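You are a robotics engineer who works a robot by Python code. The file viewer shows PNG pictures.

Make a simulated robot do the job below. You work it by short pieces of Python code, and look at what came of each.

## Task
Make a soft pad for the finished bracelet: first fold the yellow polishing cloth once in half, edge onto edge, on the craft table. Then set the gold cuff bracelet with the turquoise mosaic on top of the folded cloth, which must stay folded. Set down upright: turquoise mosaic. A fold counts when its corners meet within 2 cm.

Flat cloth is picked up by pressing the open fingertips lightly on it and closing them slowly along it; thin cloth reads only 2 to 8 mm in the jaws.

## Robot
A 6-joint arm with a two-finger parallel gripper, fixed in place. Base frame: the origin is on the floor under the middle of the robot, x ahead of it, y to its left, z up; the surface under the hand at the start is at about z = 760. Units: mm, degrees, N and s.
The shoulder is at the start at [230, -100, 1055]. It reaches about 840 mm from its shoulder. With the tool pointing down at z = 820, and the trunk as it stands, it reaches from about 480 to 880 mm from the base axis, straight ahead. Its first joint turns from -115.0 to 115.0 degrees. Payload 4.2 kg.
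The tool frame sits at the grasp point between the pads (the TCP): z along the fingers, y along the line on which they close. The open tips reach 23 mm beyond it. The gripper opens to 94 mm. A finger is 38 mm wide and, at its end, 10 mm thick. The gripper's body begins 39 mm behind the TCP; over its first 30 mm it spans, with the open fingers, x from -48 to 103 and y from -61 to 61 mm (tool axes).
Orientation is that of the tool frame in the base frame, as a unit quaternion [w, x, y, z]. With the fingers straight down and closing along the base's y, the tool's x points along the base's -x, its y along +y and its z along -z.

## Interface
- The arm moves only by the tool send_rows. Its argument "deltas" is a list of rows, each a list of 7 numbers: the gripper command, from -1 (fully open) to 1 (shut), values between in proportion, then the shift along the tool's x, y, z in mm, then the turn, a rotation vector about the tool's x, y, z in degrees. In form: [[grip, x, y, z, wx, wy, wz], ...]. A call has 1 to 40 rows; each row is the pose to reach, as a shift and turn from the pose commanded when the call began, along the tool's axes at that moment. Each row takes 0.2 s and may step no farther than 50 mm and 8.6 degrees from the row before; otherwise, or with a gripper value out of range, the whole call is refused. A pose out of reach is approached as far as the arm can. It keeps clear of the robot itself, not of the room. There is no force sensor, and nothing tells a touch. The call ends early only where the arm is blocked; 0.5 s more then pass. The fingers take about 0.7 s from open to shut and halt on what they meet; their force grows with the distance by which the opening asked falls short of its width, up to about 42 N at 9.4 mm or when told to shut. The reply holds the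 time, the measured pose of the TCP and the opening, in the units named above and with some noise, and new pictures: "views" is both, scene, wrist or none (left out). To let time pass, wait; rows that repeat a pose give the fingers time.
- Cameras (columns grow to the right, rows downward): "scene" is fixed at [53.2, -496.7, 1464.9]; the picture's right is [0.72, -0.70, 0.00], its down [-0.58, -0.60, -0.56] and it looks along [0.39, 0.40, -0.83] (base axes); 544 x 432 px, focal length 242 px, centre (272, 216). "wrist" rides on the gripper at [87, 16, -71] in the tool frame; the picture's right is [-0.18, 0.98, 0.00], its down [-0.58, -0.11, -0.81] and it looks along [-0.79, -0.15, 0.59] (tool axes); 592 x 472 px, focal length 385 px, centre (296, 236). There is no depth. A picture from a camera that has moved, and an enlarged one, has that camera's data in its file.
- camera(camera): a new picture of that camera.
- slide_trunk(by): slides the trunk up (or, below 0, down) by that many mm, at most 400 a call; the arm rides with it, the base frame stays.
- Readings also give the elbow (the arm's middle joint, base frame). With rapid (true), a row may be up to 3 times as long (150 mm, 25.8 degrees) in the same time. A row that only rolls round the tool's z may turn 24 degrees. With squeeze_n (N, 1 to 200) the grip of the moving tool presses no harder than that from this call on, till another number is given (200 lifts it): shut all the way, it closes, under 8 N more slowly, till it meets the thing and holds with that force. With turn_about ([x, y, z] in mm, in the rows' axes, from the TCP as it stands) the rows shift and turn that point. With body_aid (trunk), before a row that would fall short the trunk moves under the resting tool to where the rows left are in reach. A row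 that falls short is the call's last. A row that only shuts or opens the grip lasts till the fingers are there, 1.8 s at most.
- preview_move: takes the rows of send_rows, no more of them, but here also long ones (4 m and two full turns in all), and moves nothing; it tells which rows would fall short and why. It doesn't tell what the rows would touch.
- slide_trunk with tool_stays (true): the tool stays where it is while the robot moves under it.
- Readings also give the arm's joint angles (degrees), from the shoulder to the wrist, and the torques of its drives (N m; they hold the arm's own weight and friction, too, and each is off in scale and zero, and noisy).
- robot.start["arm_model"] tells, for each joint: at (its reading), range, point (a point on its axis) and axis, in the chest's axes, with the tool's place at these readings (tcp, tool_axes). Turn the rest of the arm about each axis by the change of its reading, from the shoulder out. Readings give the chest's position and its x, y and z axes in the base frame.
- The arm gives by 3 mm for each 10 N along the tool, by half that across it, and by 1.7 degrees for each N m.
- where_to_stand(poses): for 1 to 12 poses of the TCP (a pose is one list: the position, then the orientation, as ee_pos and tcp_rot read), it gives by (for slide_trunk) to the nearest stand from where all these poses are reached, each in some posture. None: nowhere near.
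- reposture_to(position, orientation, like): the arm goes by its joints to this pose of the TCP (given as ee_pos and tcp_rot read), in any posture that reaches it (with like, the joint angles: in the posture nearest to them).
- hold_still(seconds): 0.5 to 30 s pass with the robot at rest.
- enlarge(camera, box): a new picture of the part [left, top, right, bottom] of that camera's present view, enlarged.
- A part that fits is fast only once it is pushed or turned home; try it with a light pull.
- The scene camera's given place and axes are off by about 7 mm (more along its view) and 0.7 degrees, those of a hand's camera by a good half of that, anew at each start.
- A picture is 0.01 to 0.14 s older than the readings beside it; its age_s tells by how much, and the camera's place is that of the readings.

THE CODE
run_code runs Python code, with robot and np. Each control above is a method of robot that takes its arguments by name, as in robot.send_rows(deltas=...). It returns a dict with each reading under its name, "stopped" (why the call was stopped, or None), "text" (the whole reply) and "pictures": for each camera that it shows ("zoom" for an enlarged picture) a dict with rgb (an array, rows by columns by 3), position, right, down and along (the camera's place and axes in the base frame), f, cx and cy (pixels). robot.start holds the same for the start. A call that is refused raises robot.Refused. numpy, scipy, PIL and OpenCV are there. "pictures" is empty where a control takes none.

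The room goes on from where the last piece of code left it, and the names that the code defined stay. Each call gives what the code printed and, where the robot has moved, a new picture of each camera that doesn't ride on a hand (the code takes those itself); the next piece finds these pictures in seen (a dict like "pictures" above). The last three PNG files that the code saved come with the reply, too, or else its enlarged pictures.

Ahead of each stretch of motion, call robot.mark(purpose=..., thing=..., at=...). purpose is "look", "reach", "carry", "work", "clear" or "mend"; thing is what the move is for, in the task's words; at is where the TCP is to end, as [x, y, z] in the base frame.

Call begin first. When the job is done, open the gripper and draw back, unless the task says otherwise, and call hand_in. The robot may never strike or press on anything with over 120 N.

Request:
begin()

```text
The code runs in /workdir/runs/start0.
time: 0.0
ee_pos: [435.2, -417.1, 1095.1]
tcp_rot: [0.0, 0.0, 1.0, 0.0]
finger_gap: 93.9
joint angles: [57.2, 9.0, 0.0, 110.8, 0.0, 60.2, -57.2]
joint torques: [0.22, -10.82, -0.04, -6.56, -0.07, 0.01, 0.06]
elbow: [278.2, -174.2, 1392.9]
trunk travel left (down, up): [-650.0, 340.0]
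chest position: [230.5, -0.3, 1053.8]
chest axes: [[1.0, -0.0002, 0.0], [0.0002, 1.0, 0.0001], [0.0, -0.0001, 1.0]]
at 0 s; pictures: scene
```

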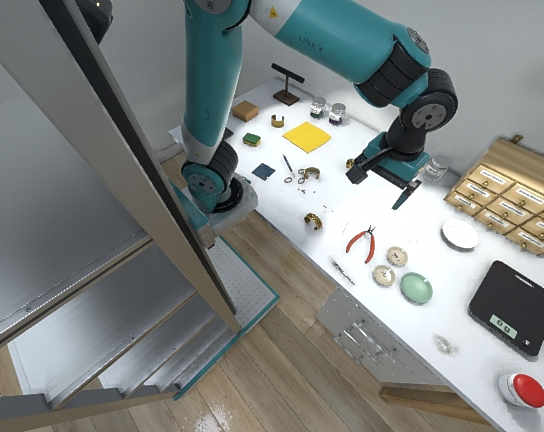

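```python
print(robot.start.keys())
print(robot.start['text'] if 'text' in robot.start else '')
print(robot.start['arm_model'])
from PIL import Image
import cv2
def save(p,name,scale=1):
    im=Image.fromarray(p['rgb'].astype(np.uint8))
    if scale!=1: im=im.resize((int(im.width*scale),int(im.height*scale)),Image.LANCZOS)
    im.save(name)
def meta(p): return {k:v for k,v in p.items() if k!='rgb'}
r=robot.camera(camera='wrist'); pw0=r['pictures']['wrist']; print(meta(pw0)); save(pw0,'w0.png',1.5)
r=robot.enlarge(camera='scene',box=[220,70,380,200]); z0=r['pictures']['zoom']; print(meta(z0)); save(z0,'z0.png',1.5)
r=robot.enlarge(camera='scene',box=[270,140,430,270]); z1=r['pictures']['zoom']; print(meta(z1)); save(z1,'z1.png',1.5)
print(z0['rgb'].shape)
print(meta(robot.start['pictures']['scene']))
```

```text
dict_keys(['stopped', 'text', 'time', 'ee_pos', 'tcp_rot', 'finger_gap', 'joint angles', 'joint torques', 'elbow', 'trunk travel left (down, up)', 'chest position', 'chest axes', 'pictures', 'arm_model'])
time: 0.0
ee_pos: [435.2, -417.1, 1095.1]
tcp_rot: [0.0, 0.0, 1.0, 0.0]
finger_gap: 93.9
joint angles: [57.2, 9.0, 0.0, 110.8, 0.0, 60.2, -57.2]
joint torques: [0.22, -10.82, -0.04, -6.56, -0.07, 0.01, 0.06]
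elbow: [278.2, -174.2, 1392.9]
trunk travel left (down, up): [-650.0, 340.0]
chest position: [230.5, -0.3, 1053.8]
chest axes: [[1.0, -0.0002, 0.0], [0.0002, 1.0, 0.0001], [0.0, -0.0001, 1.0]]
{'at': [57.18, 9.02, 0.0, 110.78, 0.0, 60.2, -57.17], 'range': [[-112.0, 112.0], [-18.0, 155.0], [0.0, 0.0], [2.0, 147.0], [-84.0, 84.0], [-115.0, 115.0], [-172.0, 172.0]], 'point': [[0.0, -99.9, -99.9], [0.0, -99.9, 0.1], [8.9, -113.7, 103.7], [49.2, -176.3, 339.8], [169.2, -362.3, 255.2], [204.9, -417.7, 217.4], [204.9, -417.7, 147.4]], 'axis': [[0.0, -0.0001, -1.0], [0.8404, 0.542, 0.0], [0.0, 0.0, 0.0], [0.8404, 0.542, 0.0], [-0.2693, 0.4176, -0.8678], [0.8404, 0.542, 0.0], [0.0, 0.0, -1.0]], 'slides': [False, False, False, False, False, False, False], 'tcp': [204.9, -417.7, 40.4], 'tool_axes': [[-1.0, 0.0002, 0.0], [0.0002, 1.0, 0.0], [0.0, 0.0, -1.0]]}
{'position': array([ 348.6, -400. , 1167.1]), 'right': array([ 1.846e-01,  9.828e-01, -1.000e-04]), 'down': array([ 0.5816, -0.1091,  0.8062]), 'along': array([ 0.7922, -0.1489, -0.5918]), 'f': 384.9, 'cx': 296.0, 'cy': 236.0, 'age_s': 0.036}
{'position': array([  53.2, -496.7, 1464.9]), 'right': array([ 0.7184, -0.6956,  0.    ]), 'down': array([-0.5784, -0.5974, -0.5555]), 'along': array([ 0.3864,  0.3991, -0.8315]), 'f': 802.9, 'cx': 179.0, 'cy': 485.2, 'age_s': 0.067}
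{'position': array([  53.2, -496.7, 1464.9]), 'right': array([ 0.7184, -0.6956,  0.    ]), 'down': array([-0.5784, -0.5974, -0.5555]), 'along': array([ 0.3864,  0.3991, -0.8315]), 'f': 802.9, 'cx': 12.8, 'cy': 252.6, 'age_s': 0.067}
(432, 544, 3)
{'position': array([  53.2, -496.7, 1464.9]), 'right': array([ 0.7184, -0.6956,  0.    ]), 'down': array([-0.5784, -0.5974, -0.5555]), 'along': array([ 0.3864,  0.3991, -0.8315]), 'f': 241.6, 'cx': 272.0, 'cy': 216.0, 'age_s': 0.067}
at 0 s; pictures: w0.png, z0.png, z1.png
```

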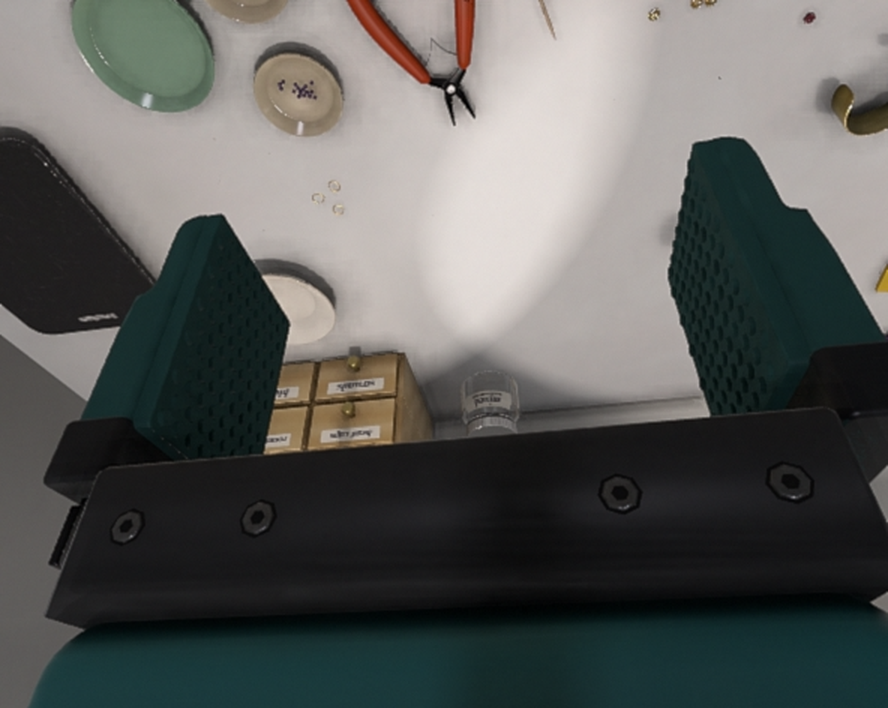

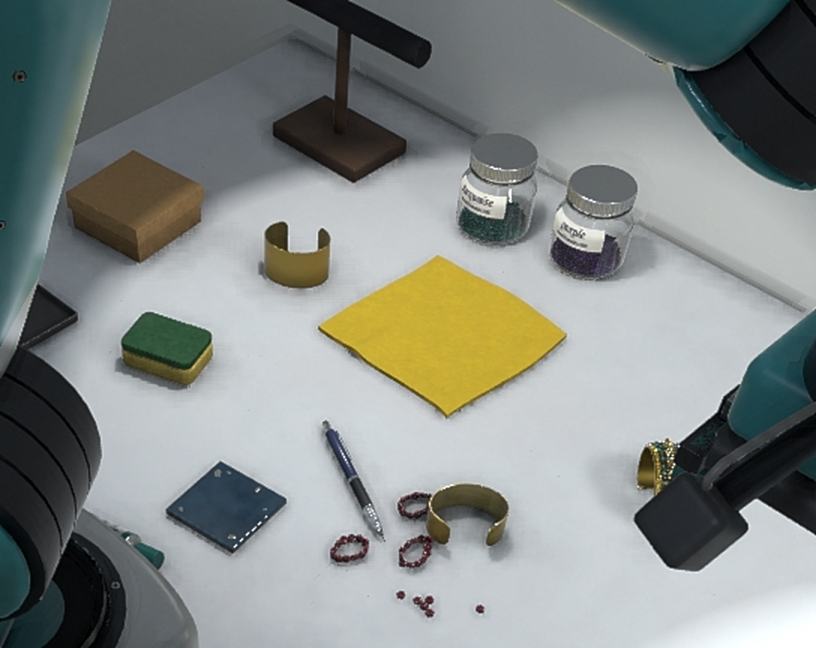

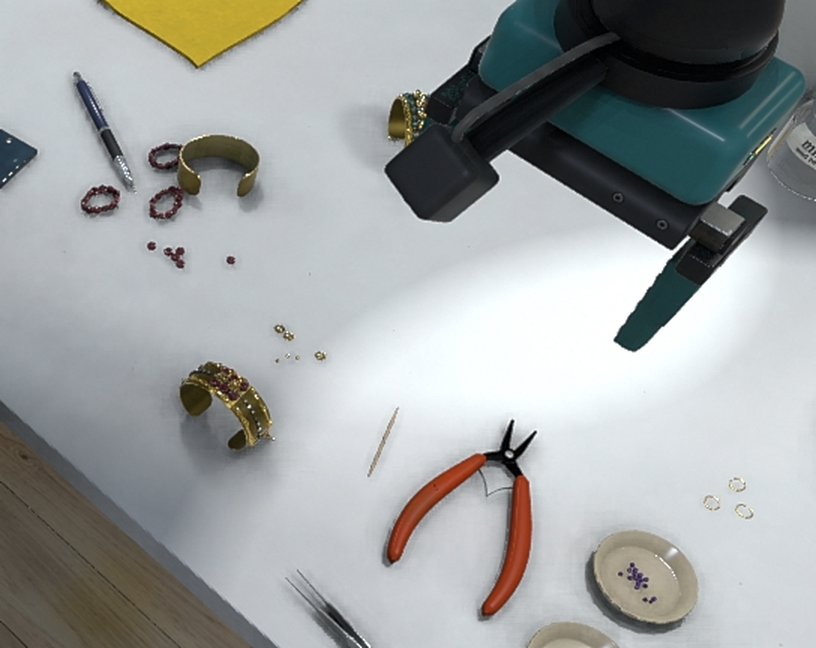

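```python
def ray(p,u,v):
    d=p['along']+p['right']*(u-p['cx'])/p['f']+p['down']*(v-p['cy'])/p['f']
    return d/np.linalg.norm(d)
def hit(p,u,v,z=760):
    d=ray(p,u,v); t=(z-p['position'][2])/d[2]
    return p['position']+t*d
def proj(p,X):
    d=np.array(X,float)-p['position']
    zz=d@p['along']
    return np.array([p['cx']+p['f']*(d@p['right'])/zz,p['cy']+p['f']*(d@p['down'])/zz])
r=robot.enlarge(camera='scene',box=[272,110,342,165]); zc=r['pictures']['zoom']; print(meta(zc)); save(zc,'zc.png',2)
r=robot.enlarge(camera='scene',box=[330,145,380,185]); zb=r['pictures']['zoom']; print(meta(zb)); save(zb,'zb.png',1.5)
r=robot.enlarge(camera='scene',box=[290,202,340,242]); zr=r['pictures']['zoom']; print(meta(zr)); save(zr,'zr.png',1.5)
for uv in [(437,256),(566,336),(447,415),(318,328)]:
    print(hit(z0,uv[0]/1.5,uv[1]/1.5))
print(hit(z0,660/1.5,480/1.5))
```

```text
{'position': array([  53.2, -496.7, 1464.9]), 'right': array([ 0.7184, -0.6956,  0.    ]), 'down': array([-0.5784, -0.5974, -0.5555]), 'along': array([ 0.3864,  0.3991, -0.8315]), 'f': 1877.6, 'cx': 0.0, 'cy': 826.1, 'age_s': 0.067}
{'position': array([  53.2, -496.7, 1464.9]), 'right': array([ 0.7184, -0.6956,  0.    ]), 'down': array([-0.5784, -0.5974, -0.5555]), 'along': array([ 0.3864,  0.3991, -0.8315]), 'f': 2609.3, 'cx': -624.4, 'cy': 766.8, 'age_s': 0.067}
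{'position': array([  53.2, -496.7, 1464.9]), 'right': array([ 0.7184, -0.6956,  0.    ]), 'down': array([-0.5784, -0.5974, -0.5555]), 'along': array([ 0.3864,  0.3991, -0.8315]), 'f': 2609.3, 'cx': -192.4, 'cy': 151.2, 'age_s': 0.067}
[872.48108259 118.54790018 760.        ]
[867.75985897 -40.02187065 760.        ]
[712.84345289 -33.93176117 760.        ]
[715.44196028 122.93874213 760.        ]
[ 779.46318858 -205.8783951   760.        ]
at 0 s; pictures: zc.png, zb.png, zr.png
```

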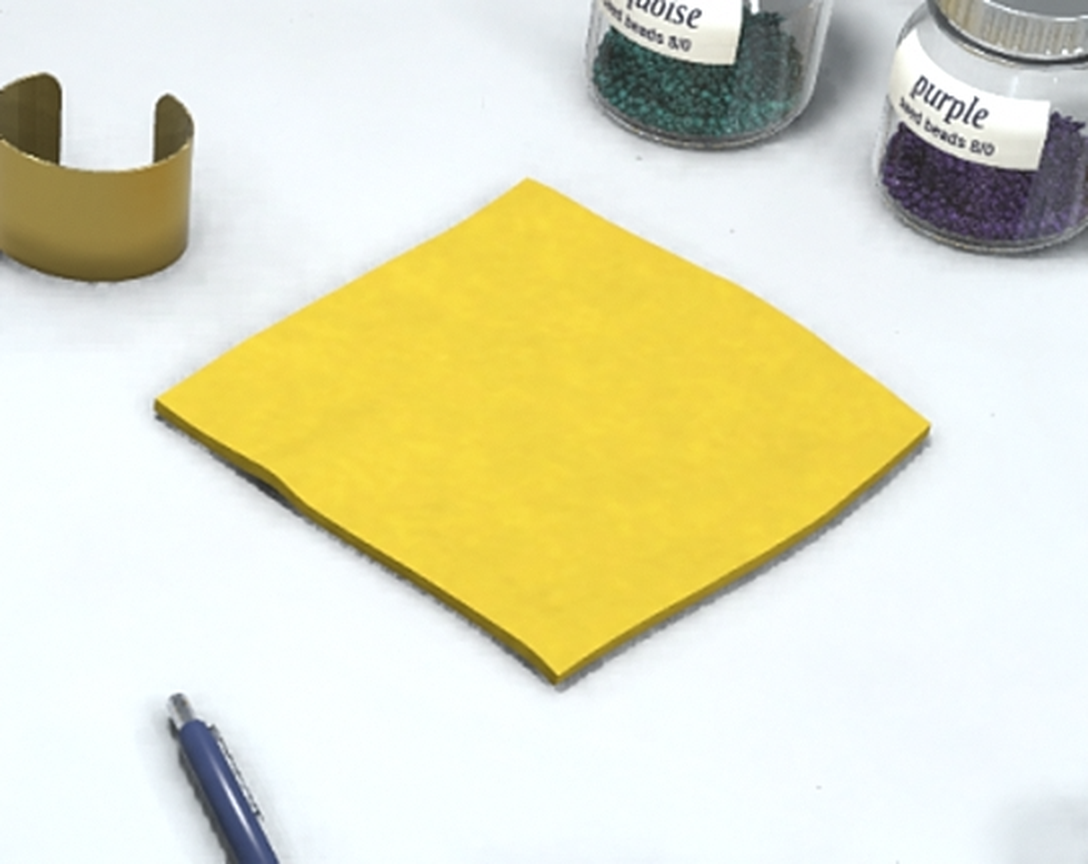

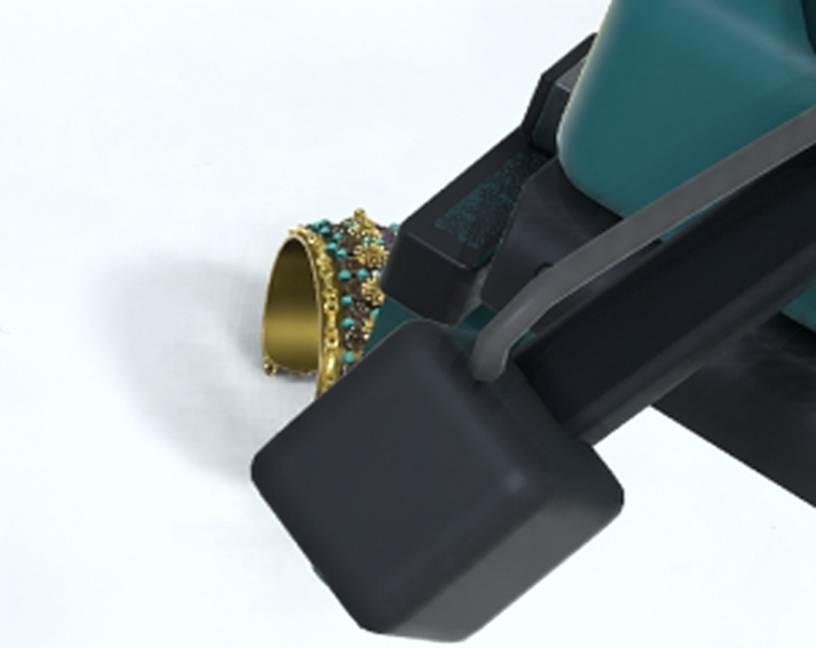

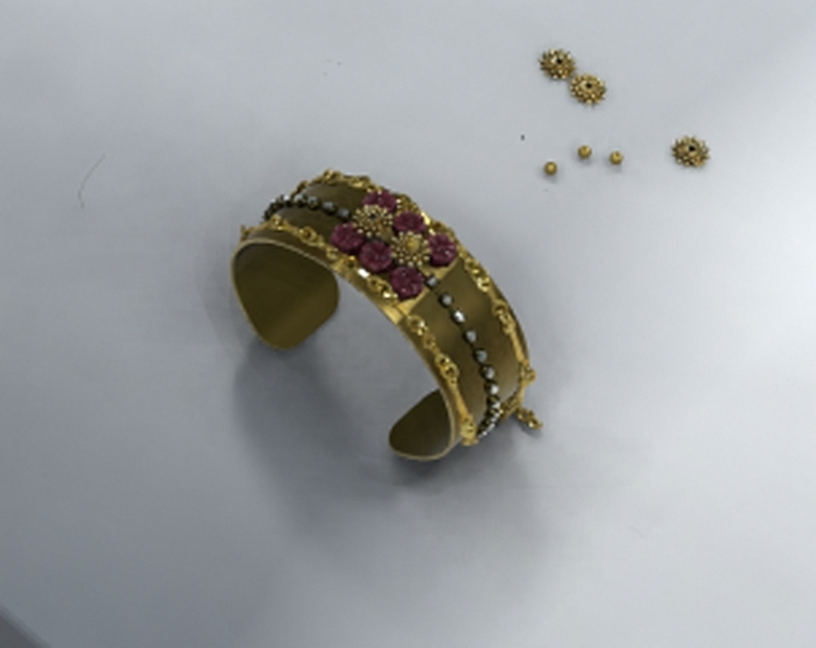

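```python
from scipy.spatial.transform import Rotation as Rot, Slerp
from scipy.interpolate import CubicSpline, PchipInterpolator
def q2R(q): return Rot.from_quat([q[1],q[2],q[3],q[0]])
def R2q(R):
    x,y,z,w=R.as_quat(); return [w,x,y,z]
R0=q2R([0,0,1,0])
cmd={'P':np.array(robot.start['ee_pos'],float),'R':R0,'g':-1.0}
def g_of(gap): return float(np.clip(1-2*gap/94.0,-1,1))
def mkrows(poses):
    P0,Rr=cmd['P'],cmd['R']
    rows=[]
    for P,R,g in poses:
        d=Rr.inv().apply(np.array(P,float)-P0)
        w=(Rr.inv()*R).as_rotvec(degrees=True)
        rows.append([float(g)]+[float(a) for a in d]+[float(a) for a in w])
    return rows
log=[]
def go(poses,views='none',**kw):
    rows=mkrows(poses)
    r=robot.send_rows(deltas=rows,views=views,**kw)
    cmd['P']=np.array(poses[-1][0],float); cmd['R']=poses[-1][1]; cmd['g']=poses[-1][2]
    log.append((cmd['P'].copy(),r['ee_pos'],r['joint torques']))
    print('t',r['time'],'stopped',r['stopped'],'cmd',np.round(cmd['P'],1),'pos',r['ee_pos'],'q',r['tcp_rot'],'gap',r['finger_gap'],'\n   tq',r['joint torques'],'chest',r['chest position'])
    return r
def ease(n):
    t=np.arange(1,n+1)/n
    return 0.5-0.5*np.cos(np.pi*t)
def line(P1,R1=None,g1=None,n=None,v=45):
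    P0,Ra,g0=cmd['P'],cmd['R'],cmd['g']
    R1=Ra if R1 is None else R1; g1=g0 if g1 is None else g1
    P1=np.array(P1,float)
    ang=np.degrees((Ra.inv()*R1).magnitude())
    if n is None: n=int(max(2,np.ceil(np.linalg.norm(P1-P0)*1.571/v),np.ceil(ang*1.571/8)))
    rv=(Ra.inv()*R1).as_rotvec()
    return [(P0+(P1-P0)*s,Ra*Rot.from_rotvec(rv*s),g0+(g1-g0)*s) for s in ease(n)]
def tiltx(a): return Rot.from_euler('x',a,degrees=True)*R0
print(tiltx(40).apply([0,0,1]))
poses=[[793,100,783]+R2q(R0),[793,40,860]+R2q(tiltx(20)),[793,-55,790]+R2q(tiltx(40)),[780,-205,800]+R2q(R0)]
print(robot.where_to_stand(poses=poses)['text'])
pl=[([700,40,900],R0,-1),([793,100,783],R0,-1),([793,40,860],tiltx(20),-1),([793,-55,790],tiltx(40),-1)]
print(robot.preview_move(deltas=mkrows(pl))['text'])
# objects near the cloth
for nm,uv,z in [('jarT base front',(495,246),760),('jarP base front',(590,280),760),('jarT lid',(503,151),840),('jarP lid',(602,184),840),('plain cuff front',(297,287),760),('pen top',(325,423),765)]:
    print(nm,np.round(hit(z0,uv[0]/1.5,uv[1]/1.5,z)))
for uv in [(528,179),(930,427),(558,675),(155,401)]:
    print(np.round(hit(zc,uv[0]/2,uv[1]/2,763.5),1))
```

```text
[ 0.          0.64278761 -0.76604444]
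by: -100.0
every row is in reach
jarT base front [924.  90. 760.]
jarP base front [948.  -5. 760.]
jarT lid [941. 111. 840.]
jarP lid [964.  16. 840.]
plain cuff front [743. 178. 760.]
pen top [627.  28. 765.]
[869.8 115.6 763.5]
[865.5 -41.8 763.5]
[710.4 -36.  763.5]
[713.8 121.2 763.5]
at 0 s; pictures: scene
```

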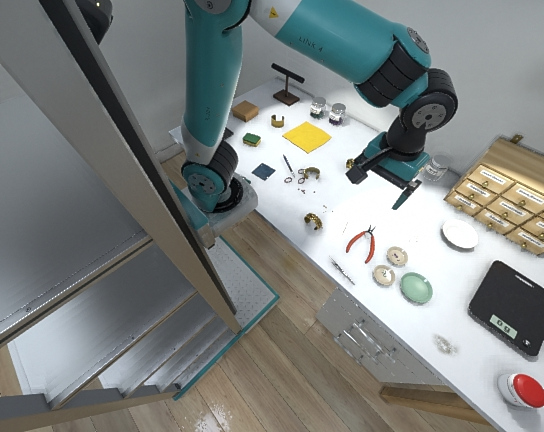

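```python
for p in poses: print(p[:3],robot.where_to_stand(poses=[p])['text'])
am=robot.start['arm_model']
ch=np.array(robot.start['chest position'])
def fk(q,chest=ch):
    T=np.eye(4)
    for i in range(7):
        ax=np.array(am['axis'][i]); 
        if np.linalg.norm(ax)<1e-6: continue
        Rm=Rot.from_rotvec(ax/np.linalg.norm(ax)*np.radians(q[i]-am['at'][i])).as_matrix()
        p=np.array(am['point'][i]); A=np.eye(4); A[:3,:3]=Rm; A[:3,3]=p-Rm@p
        T=T@A
    return T[:3,:3]@np.array(am['tcp'])+T[:3,3]+chest, Rot.from_matrix(T[:3,:3]@np.array(am['tool_axes']).T)
from scipy.optimize import least_squares
def ik(P,R,q0=None,chest=ch):
    q0=np.array(am['at'] if q0 is None else q0,float); idx=[0,1,3,4,5,6]
    def f(x):
        q=q0.copy(); q[idx]=x; p,r=fk(q,chest); return np.r_[p-P,(r*R.inv()).as_rotvec()*300]
    s=least_squares(f,q0[idx]); q=q0.copy(); q[idx]=s.x; return np.round(q,1),round(s.cost,2)
for p in poses: print(p[:3],ik(np.array(p[:3]),q2R(p[3:])))
```

```text
[793, 100, 783] by: -100.0
[793, 40, 860] by: 0.0
[793, -55, 790] by: -100.0
[780, -205, 800] by: 0.0
[793, 100, 783] (array([-19.6,  70. ,   0. ,  61.7,  -0. ,  48.3,  19.6]), np.float64(0.0))
[793, 40, 860] (array([ -4.5,  59.2,   0. ,  73. , -27.7,  42.7,  24.4]), np.float64(0.0))
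[793, -55, 790] (array([ 13.1,  75.4,   0. ,  62.1, -53.3,  38.7,  23.1]), np.float64(0.0))
[780, -205, 800] (array([ 10.8,  62.2,   0. ,  76.3,  -0. ,  41.6, -10.8]), np.float64(0.0))
at 0 s; pictures: scene
```

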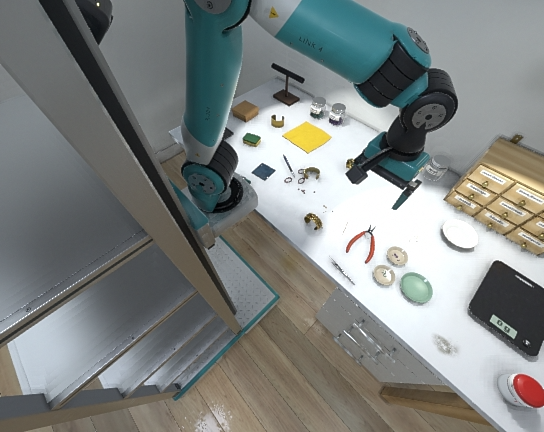

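```python
robot.mark(purpose='reach',thing='yellow polishing cloth',at=[715,55,890])
r=go(line([715,55,890],v=49),views='none')
r=robot.camera(camera='wrist'); pw1=r['pictures']['wrist']; print(meta(pw1)); save(pw1,'w1.png',2)
r=robot.enlarge(camera='scene',box=[330,145,380,185]); zb=r['pictures']['zoom']; save(zb,'zb.png',1.5)
```

```text
t 4.3 stopped None cmd [715.  55. 890.] pos [715.3, 54.3, 889.6] q [0.0, 0.0, 1.0, 0.0] gap 93.9 
   tq [-0.16, -18.46, -0.08, -5.9, -0.14, 0.09, 0.02] chest [230.6, -0.1, 1053.8]
{'position': array([629.4,  72.4, 962.6]), 'right': array([1.844e-01, 9.829e-01, 3.000e-04]), 'down': array([ 0.5821, -0.1094,  0.8057]), 'along': array([ 0.7919, -0.1484, -0.5924]), 'f': 384.9, 'cx': 296.0, 'cy': 236.0, 'age_s': 0.04}
at 4 s; pictures: scene, w1.png, zb.png
```

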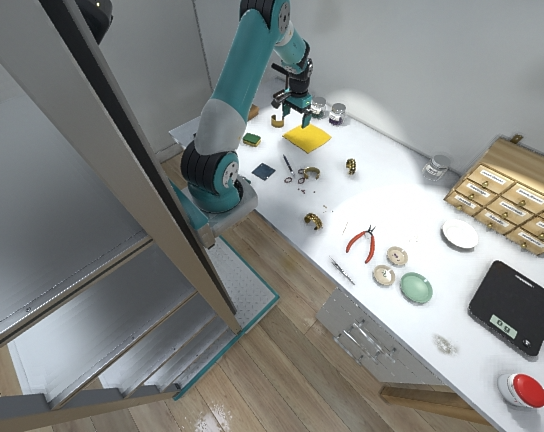

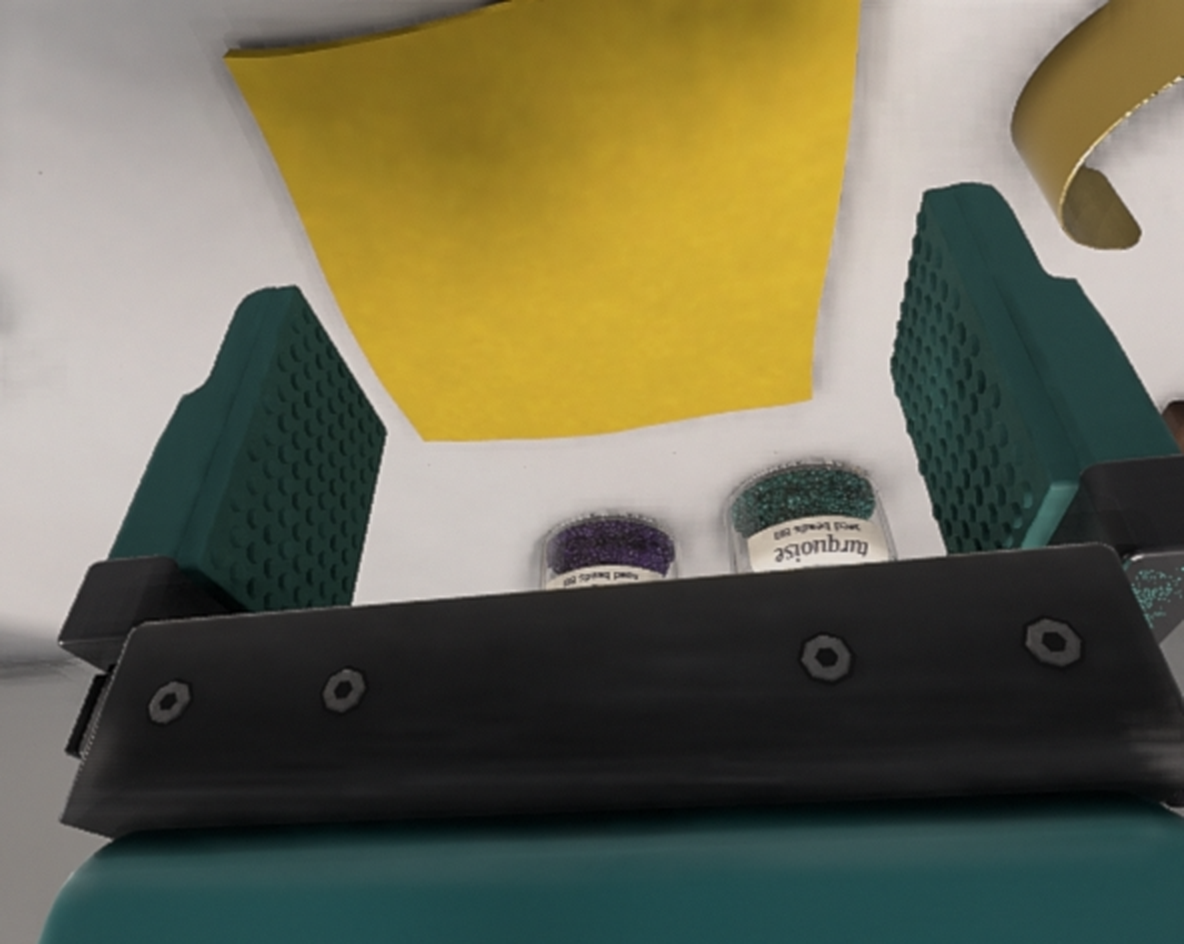

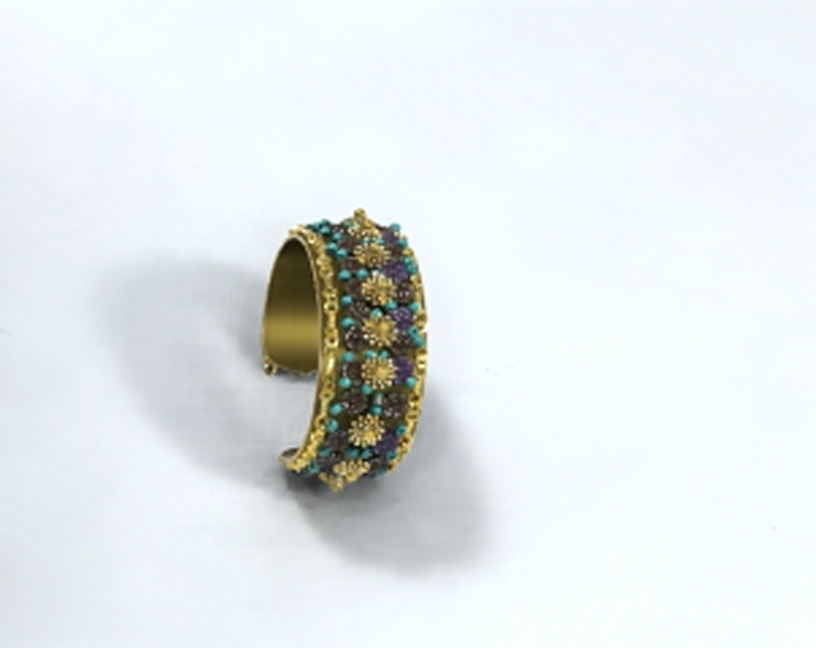

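```python
def tri(obs):
    A=np.zeros((3,3)); b=np.zeros(3)
    for p,u,v in obs:
        d=ray(p,u,v); M=np.eye(3)-np.outer(d,d); A+=M; b+=M@p['position']
    X=np.linalg.solve(A,b)
    return np.round(X,1),[round(float(np.linalg.norm(np.cross(X-p['position'],ray(p,u,v)))),1) for p,u,v in obs]
for w,s in [((812,400),(528,179)),((425,441),(930,427)),((224,57),(558,675))]:
    print(np.round(hit(pw1,w[0]/2,w[1]/2,763.5),1),np.round(hit(zc,s[0]/2,s[1]/2,763.5),1),tri([(pw1,w[0]/2,w[1]/2),(zc,s[0]/2,s[1]/2)]))
for w in [(860,2),(850,110),(835,230),(818,330)]: print(np.round(hit(pw1,w[0]/2,w[1]/2,763.5),1))
for w in [(262,130),(310,250),(360,355)]: print(np.round(hit(pw1,w[0]/2,w[1]/2,763.5),1))
# finger tip check
P=np.array(r['ee_pos']) if 'ee_pos' in r else cmd['P']
im=cv2.resize(pw1['rgb'].astype(np.uint8),None,fx=2,fy=2)
for sy in (-47,47,-57,57):
    for sx in (-19,19):
        uv=proj(pw1,np.array([715.3,54.3,889.6])+[sx,sy,-23])*2; cv2.circle(im,(int(uv[0]),int(uv[1])),4,(255,0,0),-1)
Image.fromarray(im).save('w1m.png')
r=robot.enlarge(camera='wrist',box=[100,0,300,100]); save(r['pictures']['zoom'],'wz.png',1.5)
r=robot.enlarge(camera='scene',box=[270,85,340,155]); zs1=r['pictures']['zoom']
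im=cv2.resize(zs1['rgb'].astype(np.uint8),None,fx=2,fy=2)
for sy in (-47,47,-57,57):
    for sx in (-19,19):
        uv=proj(zs1,np.array([715.3,54.3,889.6])+[sx,sy,-23])*2; cv2.circle(im,(int(uv[0]),int(uv[1])),4,(255,0,0),-1)
Image.fromarray(im).save('s1m.png')
```

```text
[865.  115.  763.5] [869.8 115.6 763.5] (array([868.6, 115.5, 762.5]), [1.5, 1.5])
[861.5 -41.4 763.5] [865.5 -41.8 763.5] (array([863.9, -42.2, 763.1]), [1.3, 1.3])
[705.  -36.  763.5] [710.4 -36.  763.5] (array([706.6, -36.7, 764.7]), [2.1, 2.1])
[721.3 120.3 763.5]
[748.3 120.1 763.5]
[786.5 118.6 763.5]
[827.9 115.5 763.5]
[724.6 -36.8 763.5]
[763.7 -42.7 763.5]
[809.8 -46.8 763.5]
at 4 s; pictures: w1m.png, wz.png, s1m.png
```

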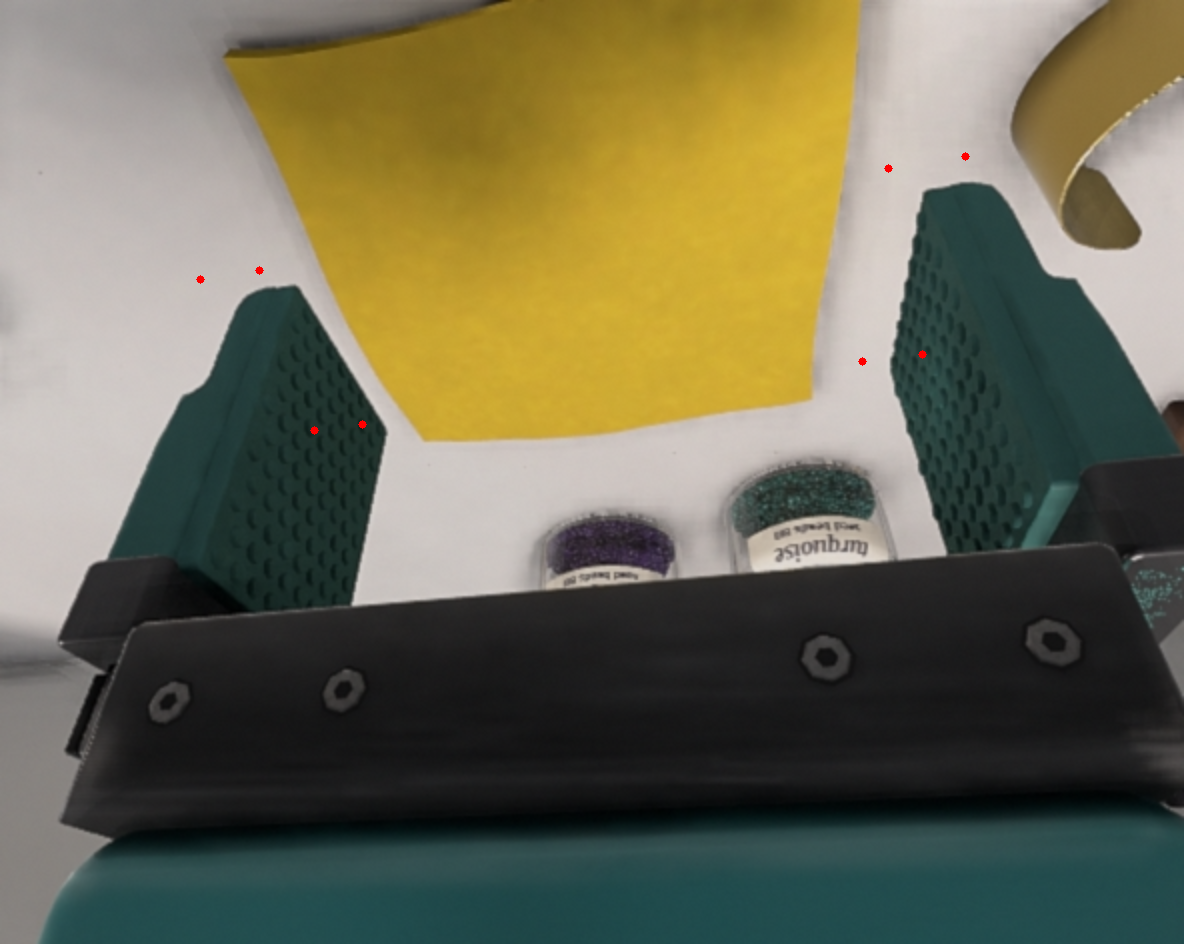

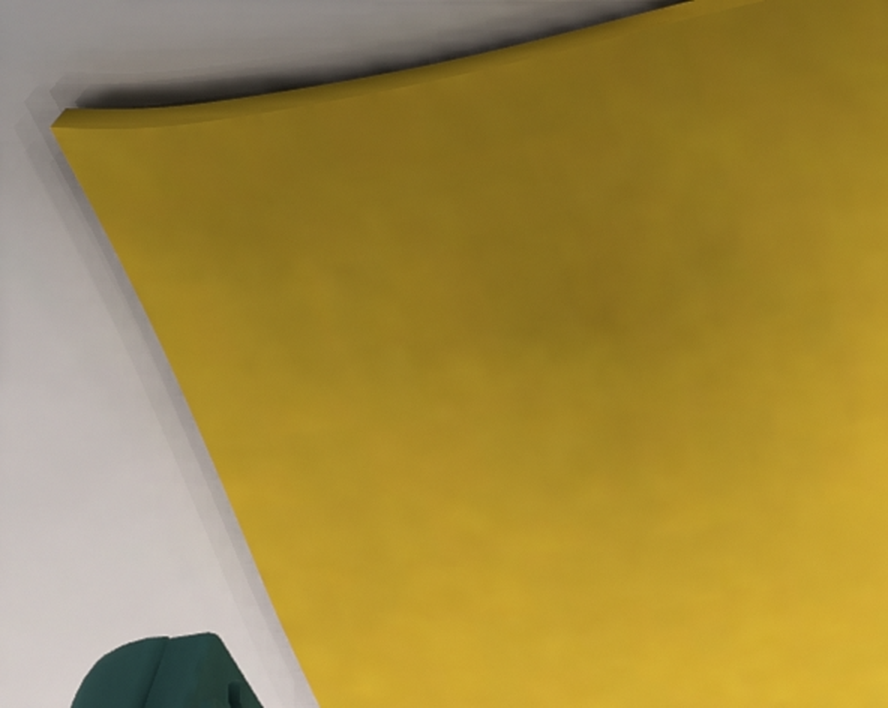

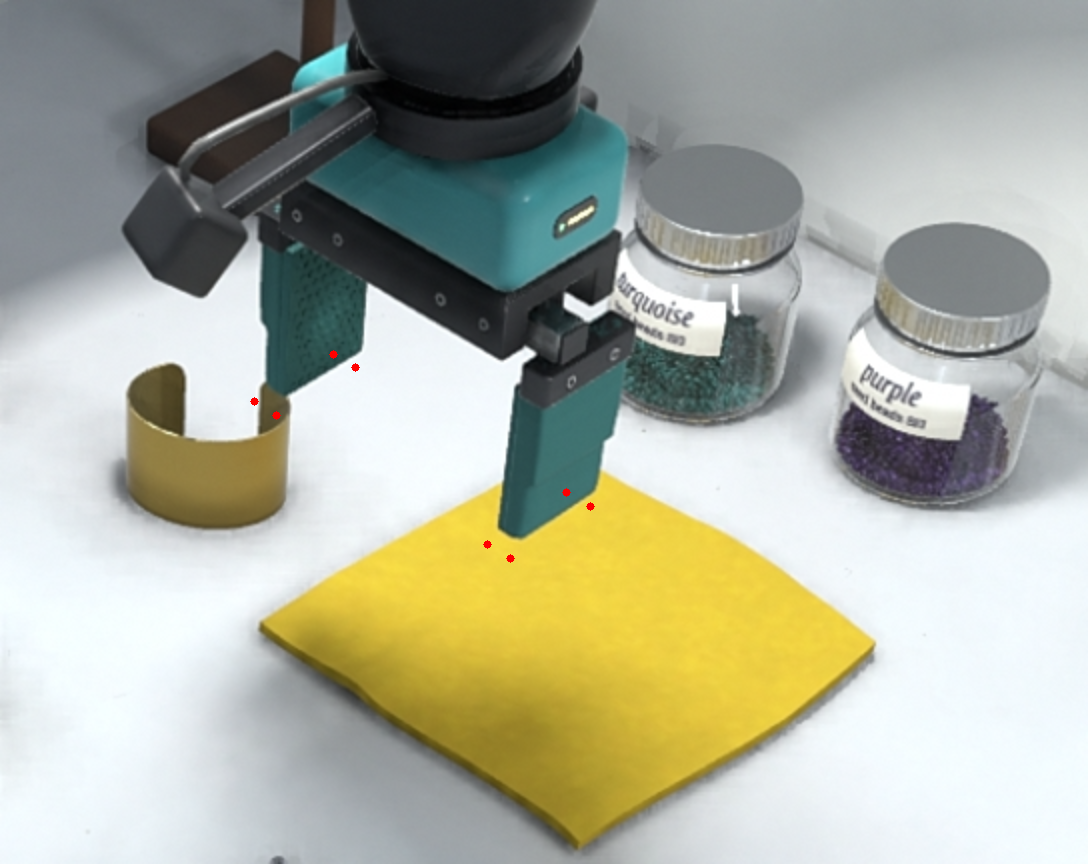

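```python
def bez(pts,R1=None,g1=None,n=10,early=0.8):
    P0,Ra,g0=cmd['P'],cmd['R'],cmd['g']
    R1=Ra if R1 is None else R1; g1=g0 if g1 is None else g1
    C=np.array([P0]+[np.array(p,float) for p in pts])
    def B(t):
        c=C.copy()
        while len(c)>1: c=c[:-1]*(1-t)+c[1:]*t
        return c[0]
    ts=np.linspace(0,1,400); S=np.array([B(t) for t in ts]); L=np.r_[0,np.cumsum(np.linalg.norm(np.diff(S,axis=0),axis=1))]
    rv=(Ra.inv()*R1).as_rotvec(); out=[]
    for i,s in enumerate(ease(n)):
        t=np.interp(s*L[-1],L,ts); k=min(1,(i+1)/n/early); k=0.5-0.5*np.cos(np.pi*k)
        out.append((B(t),Ra*Rot.from_rotvec(rv*k),g0+(g1-g0)*k))
    return out
yaw=Rot.from_euler('z',-1.7,degrees=True)
Rg=yaw*R0
robot.mark(purpose='reach',thing='yellow polishing cloth',at=[784.3,91.5,788])
r=go(bez([[784.3,91.5,850],[784.3,91.5,788]],Rg,g_of(32),n=9))
r=robot.camera(camera='wrist'); pw2=r['pictures']['wrist']; save(pw2,'w2.png',2)
r=robot.enlarge(camera='scene',box=[272,105,342,160]); zs2=r['pictures']['zoom']; save(zs2,'s2.png',2)
```

```text
t 6.6 stopped None cmd [784.3  91.5 788. ] pos [783.5, 90.6, 788.8] q [-0.002, 0.016, 1.0, 0.001] gap 32.1 
   tq [0.33, -22.15, -0.17, -6.11, -0.11, 0.13, 0.04] chest [230.6, -0.1, 1053.8]
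at 7 s; pictures: scene, w2.png, s2.png
```

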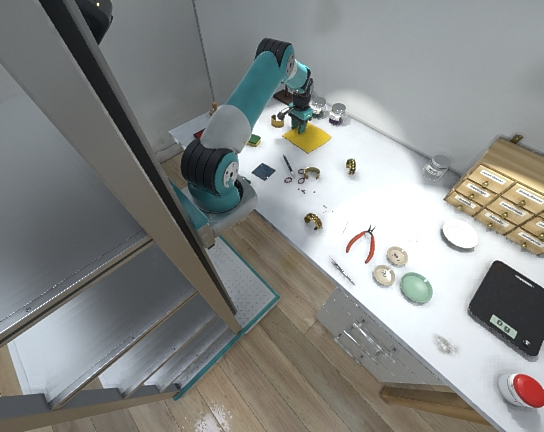

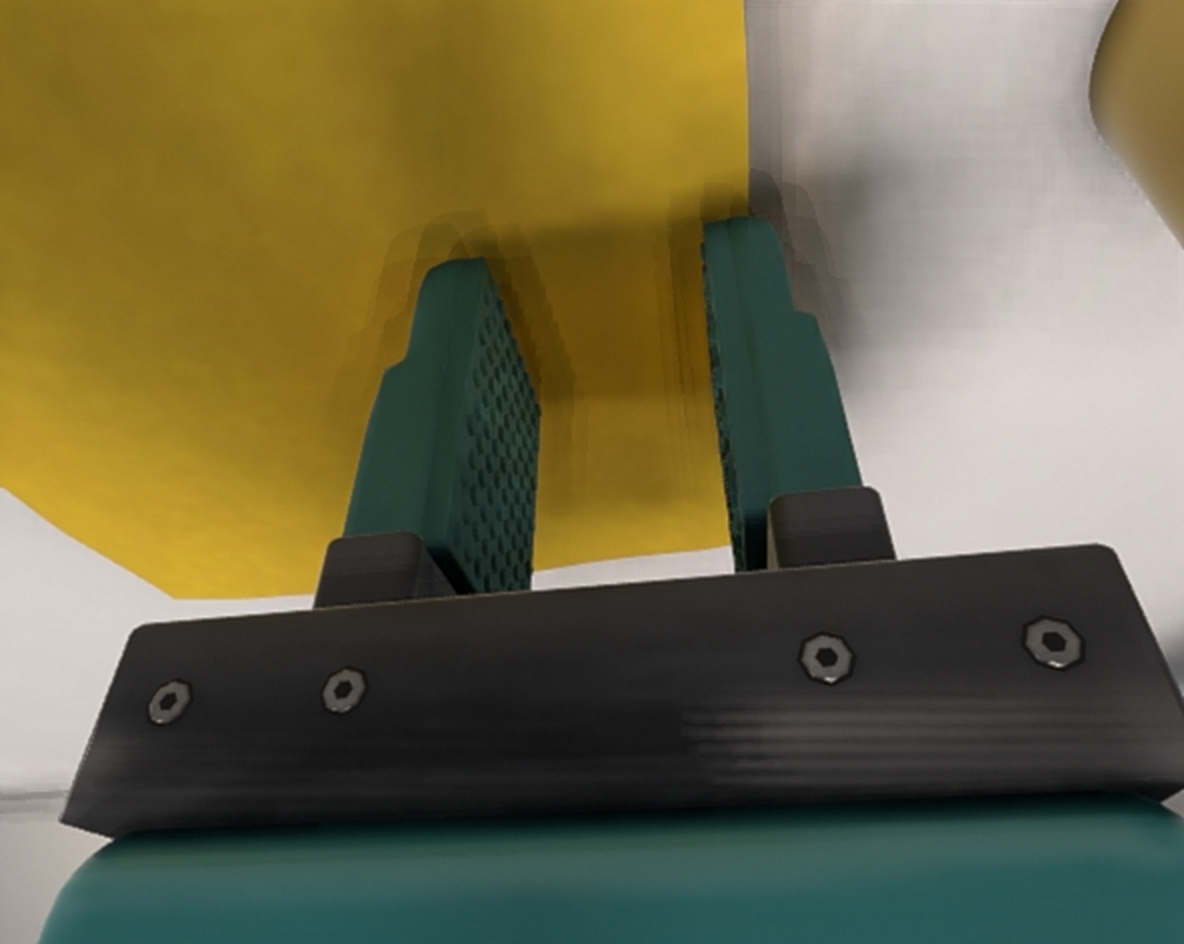

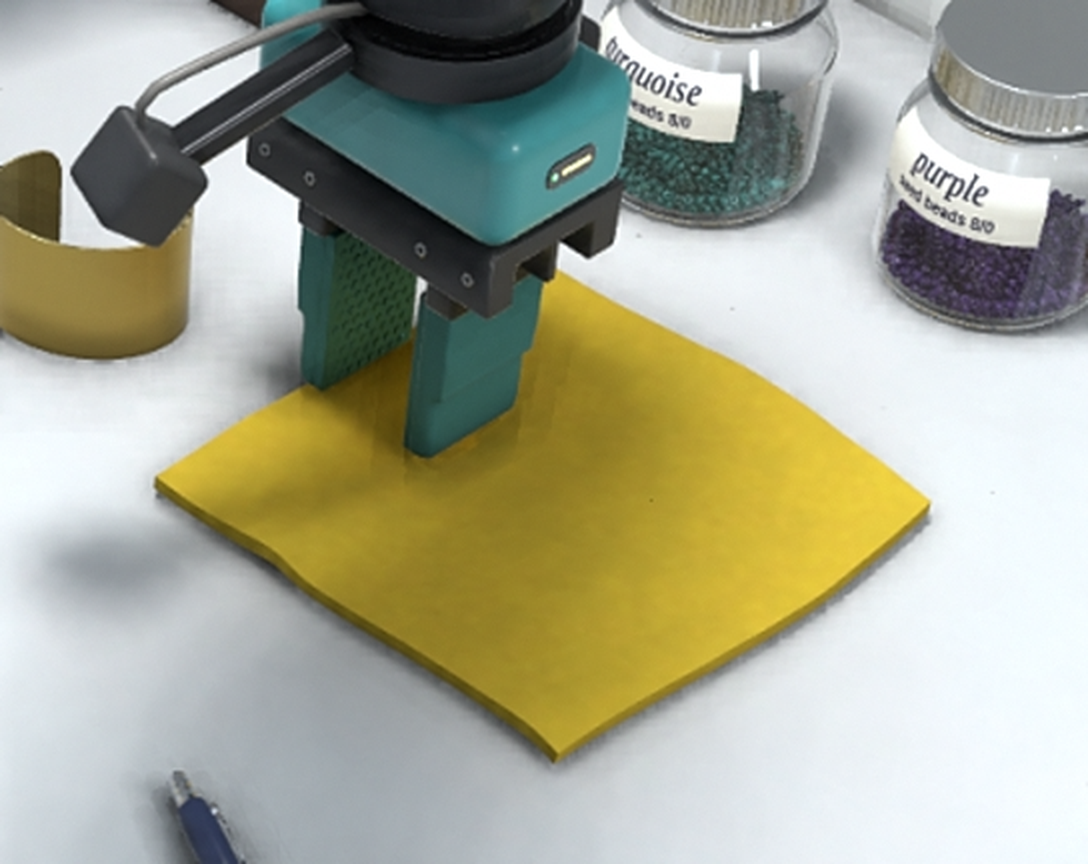

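```python
robot.mark(purpose='reach',thing='yellow polishing cloth',at=[784.3,91.5,783])
r=go(line([784.3,91.5,783],n=3))
r=robot.camera(camera='wrist'); pw3=r['pictures']['wrist']; save(pw3,'w3.png',2)
r=robot.enlarge(camera='scene',box=[282,115,322,147]); zs3=r['pictures']['zoom']; save(zs3,'s3.png',2)
```

```text
t 7.5 stopped None cmd [784.3  91.5 783. ] pos [783.6, 90.6, 786.2] q [-0.002, 0.016, 1.0, 0.0] gap 32.1 
   tq [0.11, -19.22, -0.12, -5.2, 0.0, -0.19, 0.01] chest [230.3, -0.2, 1054.0]
at 7 s; pictures: scene, w3.png, s3.png
```

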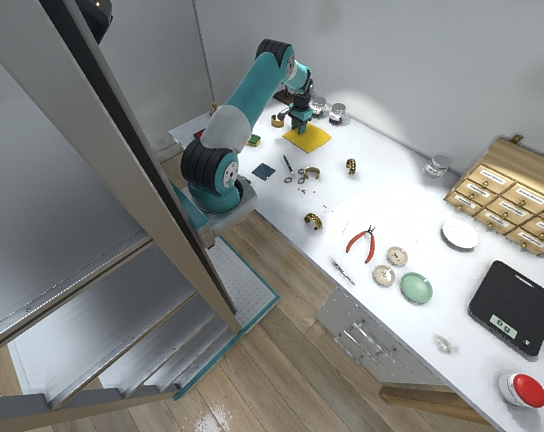

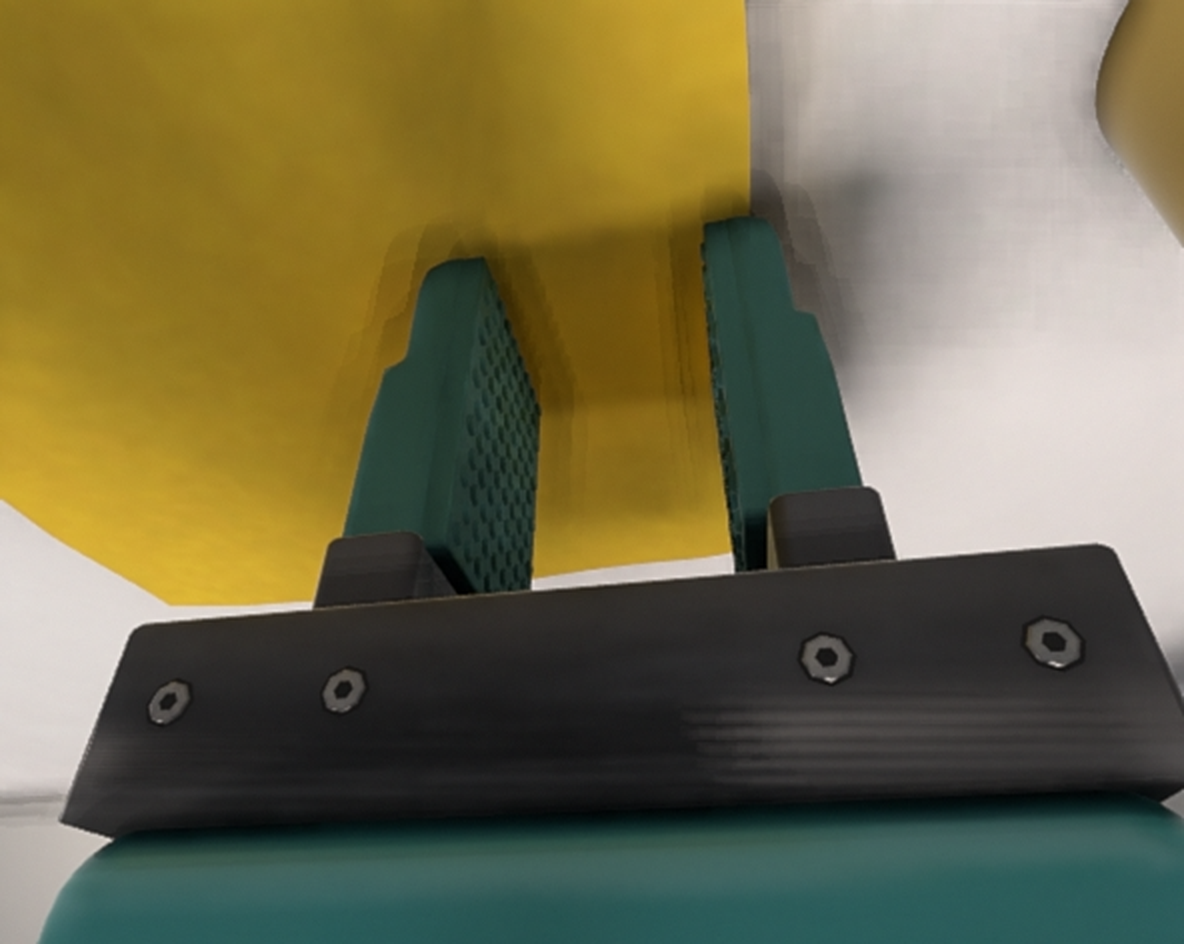

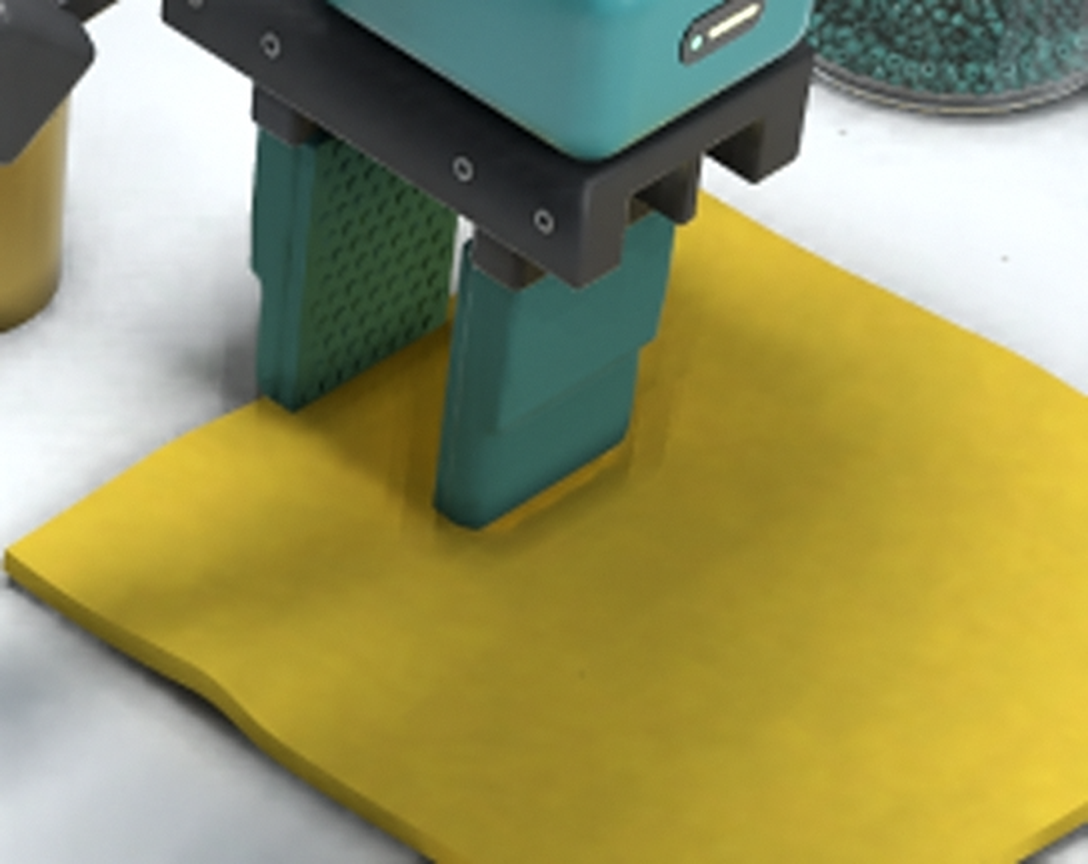

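```python
robot.mark(purpose='work',thing='yellow polishing cloth',at=[784.3,91.5,783])
r=go([(cmd['P'],cmd['R'],g_of(g)) for g in (28,24,20,16,12,8,4,0)])
r=robot.camera(camera='wrist'); pw4=r['pictures']['wrist']; save(pw4,'w4.png',2)
r=robot.enlarge(camera='scene',box=[272,105,342,160]); zs4=r['pictures']['zoom']; save(zs4,'s4.png',2)
```

```text
t 15.1 stopped None cmd [784.3  91.5 783. ] pos [783.6, 90.6, 786.2] q [0.002, 0.015, 1.0, -0.002] gap 4.3 
   tq [0.57, -19.03, -0.23, -4.31, -0.01, 0.03, -0.08] chest [230.4, -0.1, 1053.9]
at 15 s; pictures: scene, w4.png, s4.png
```

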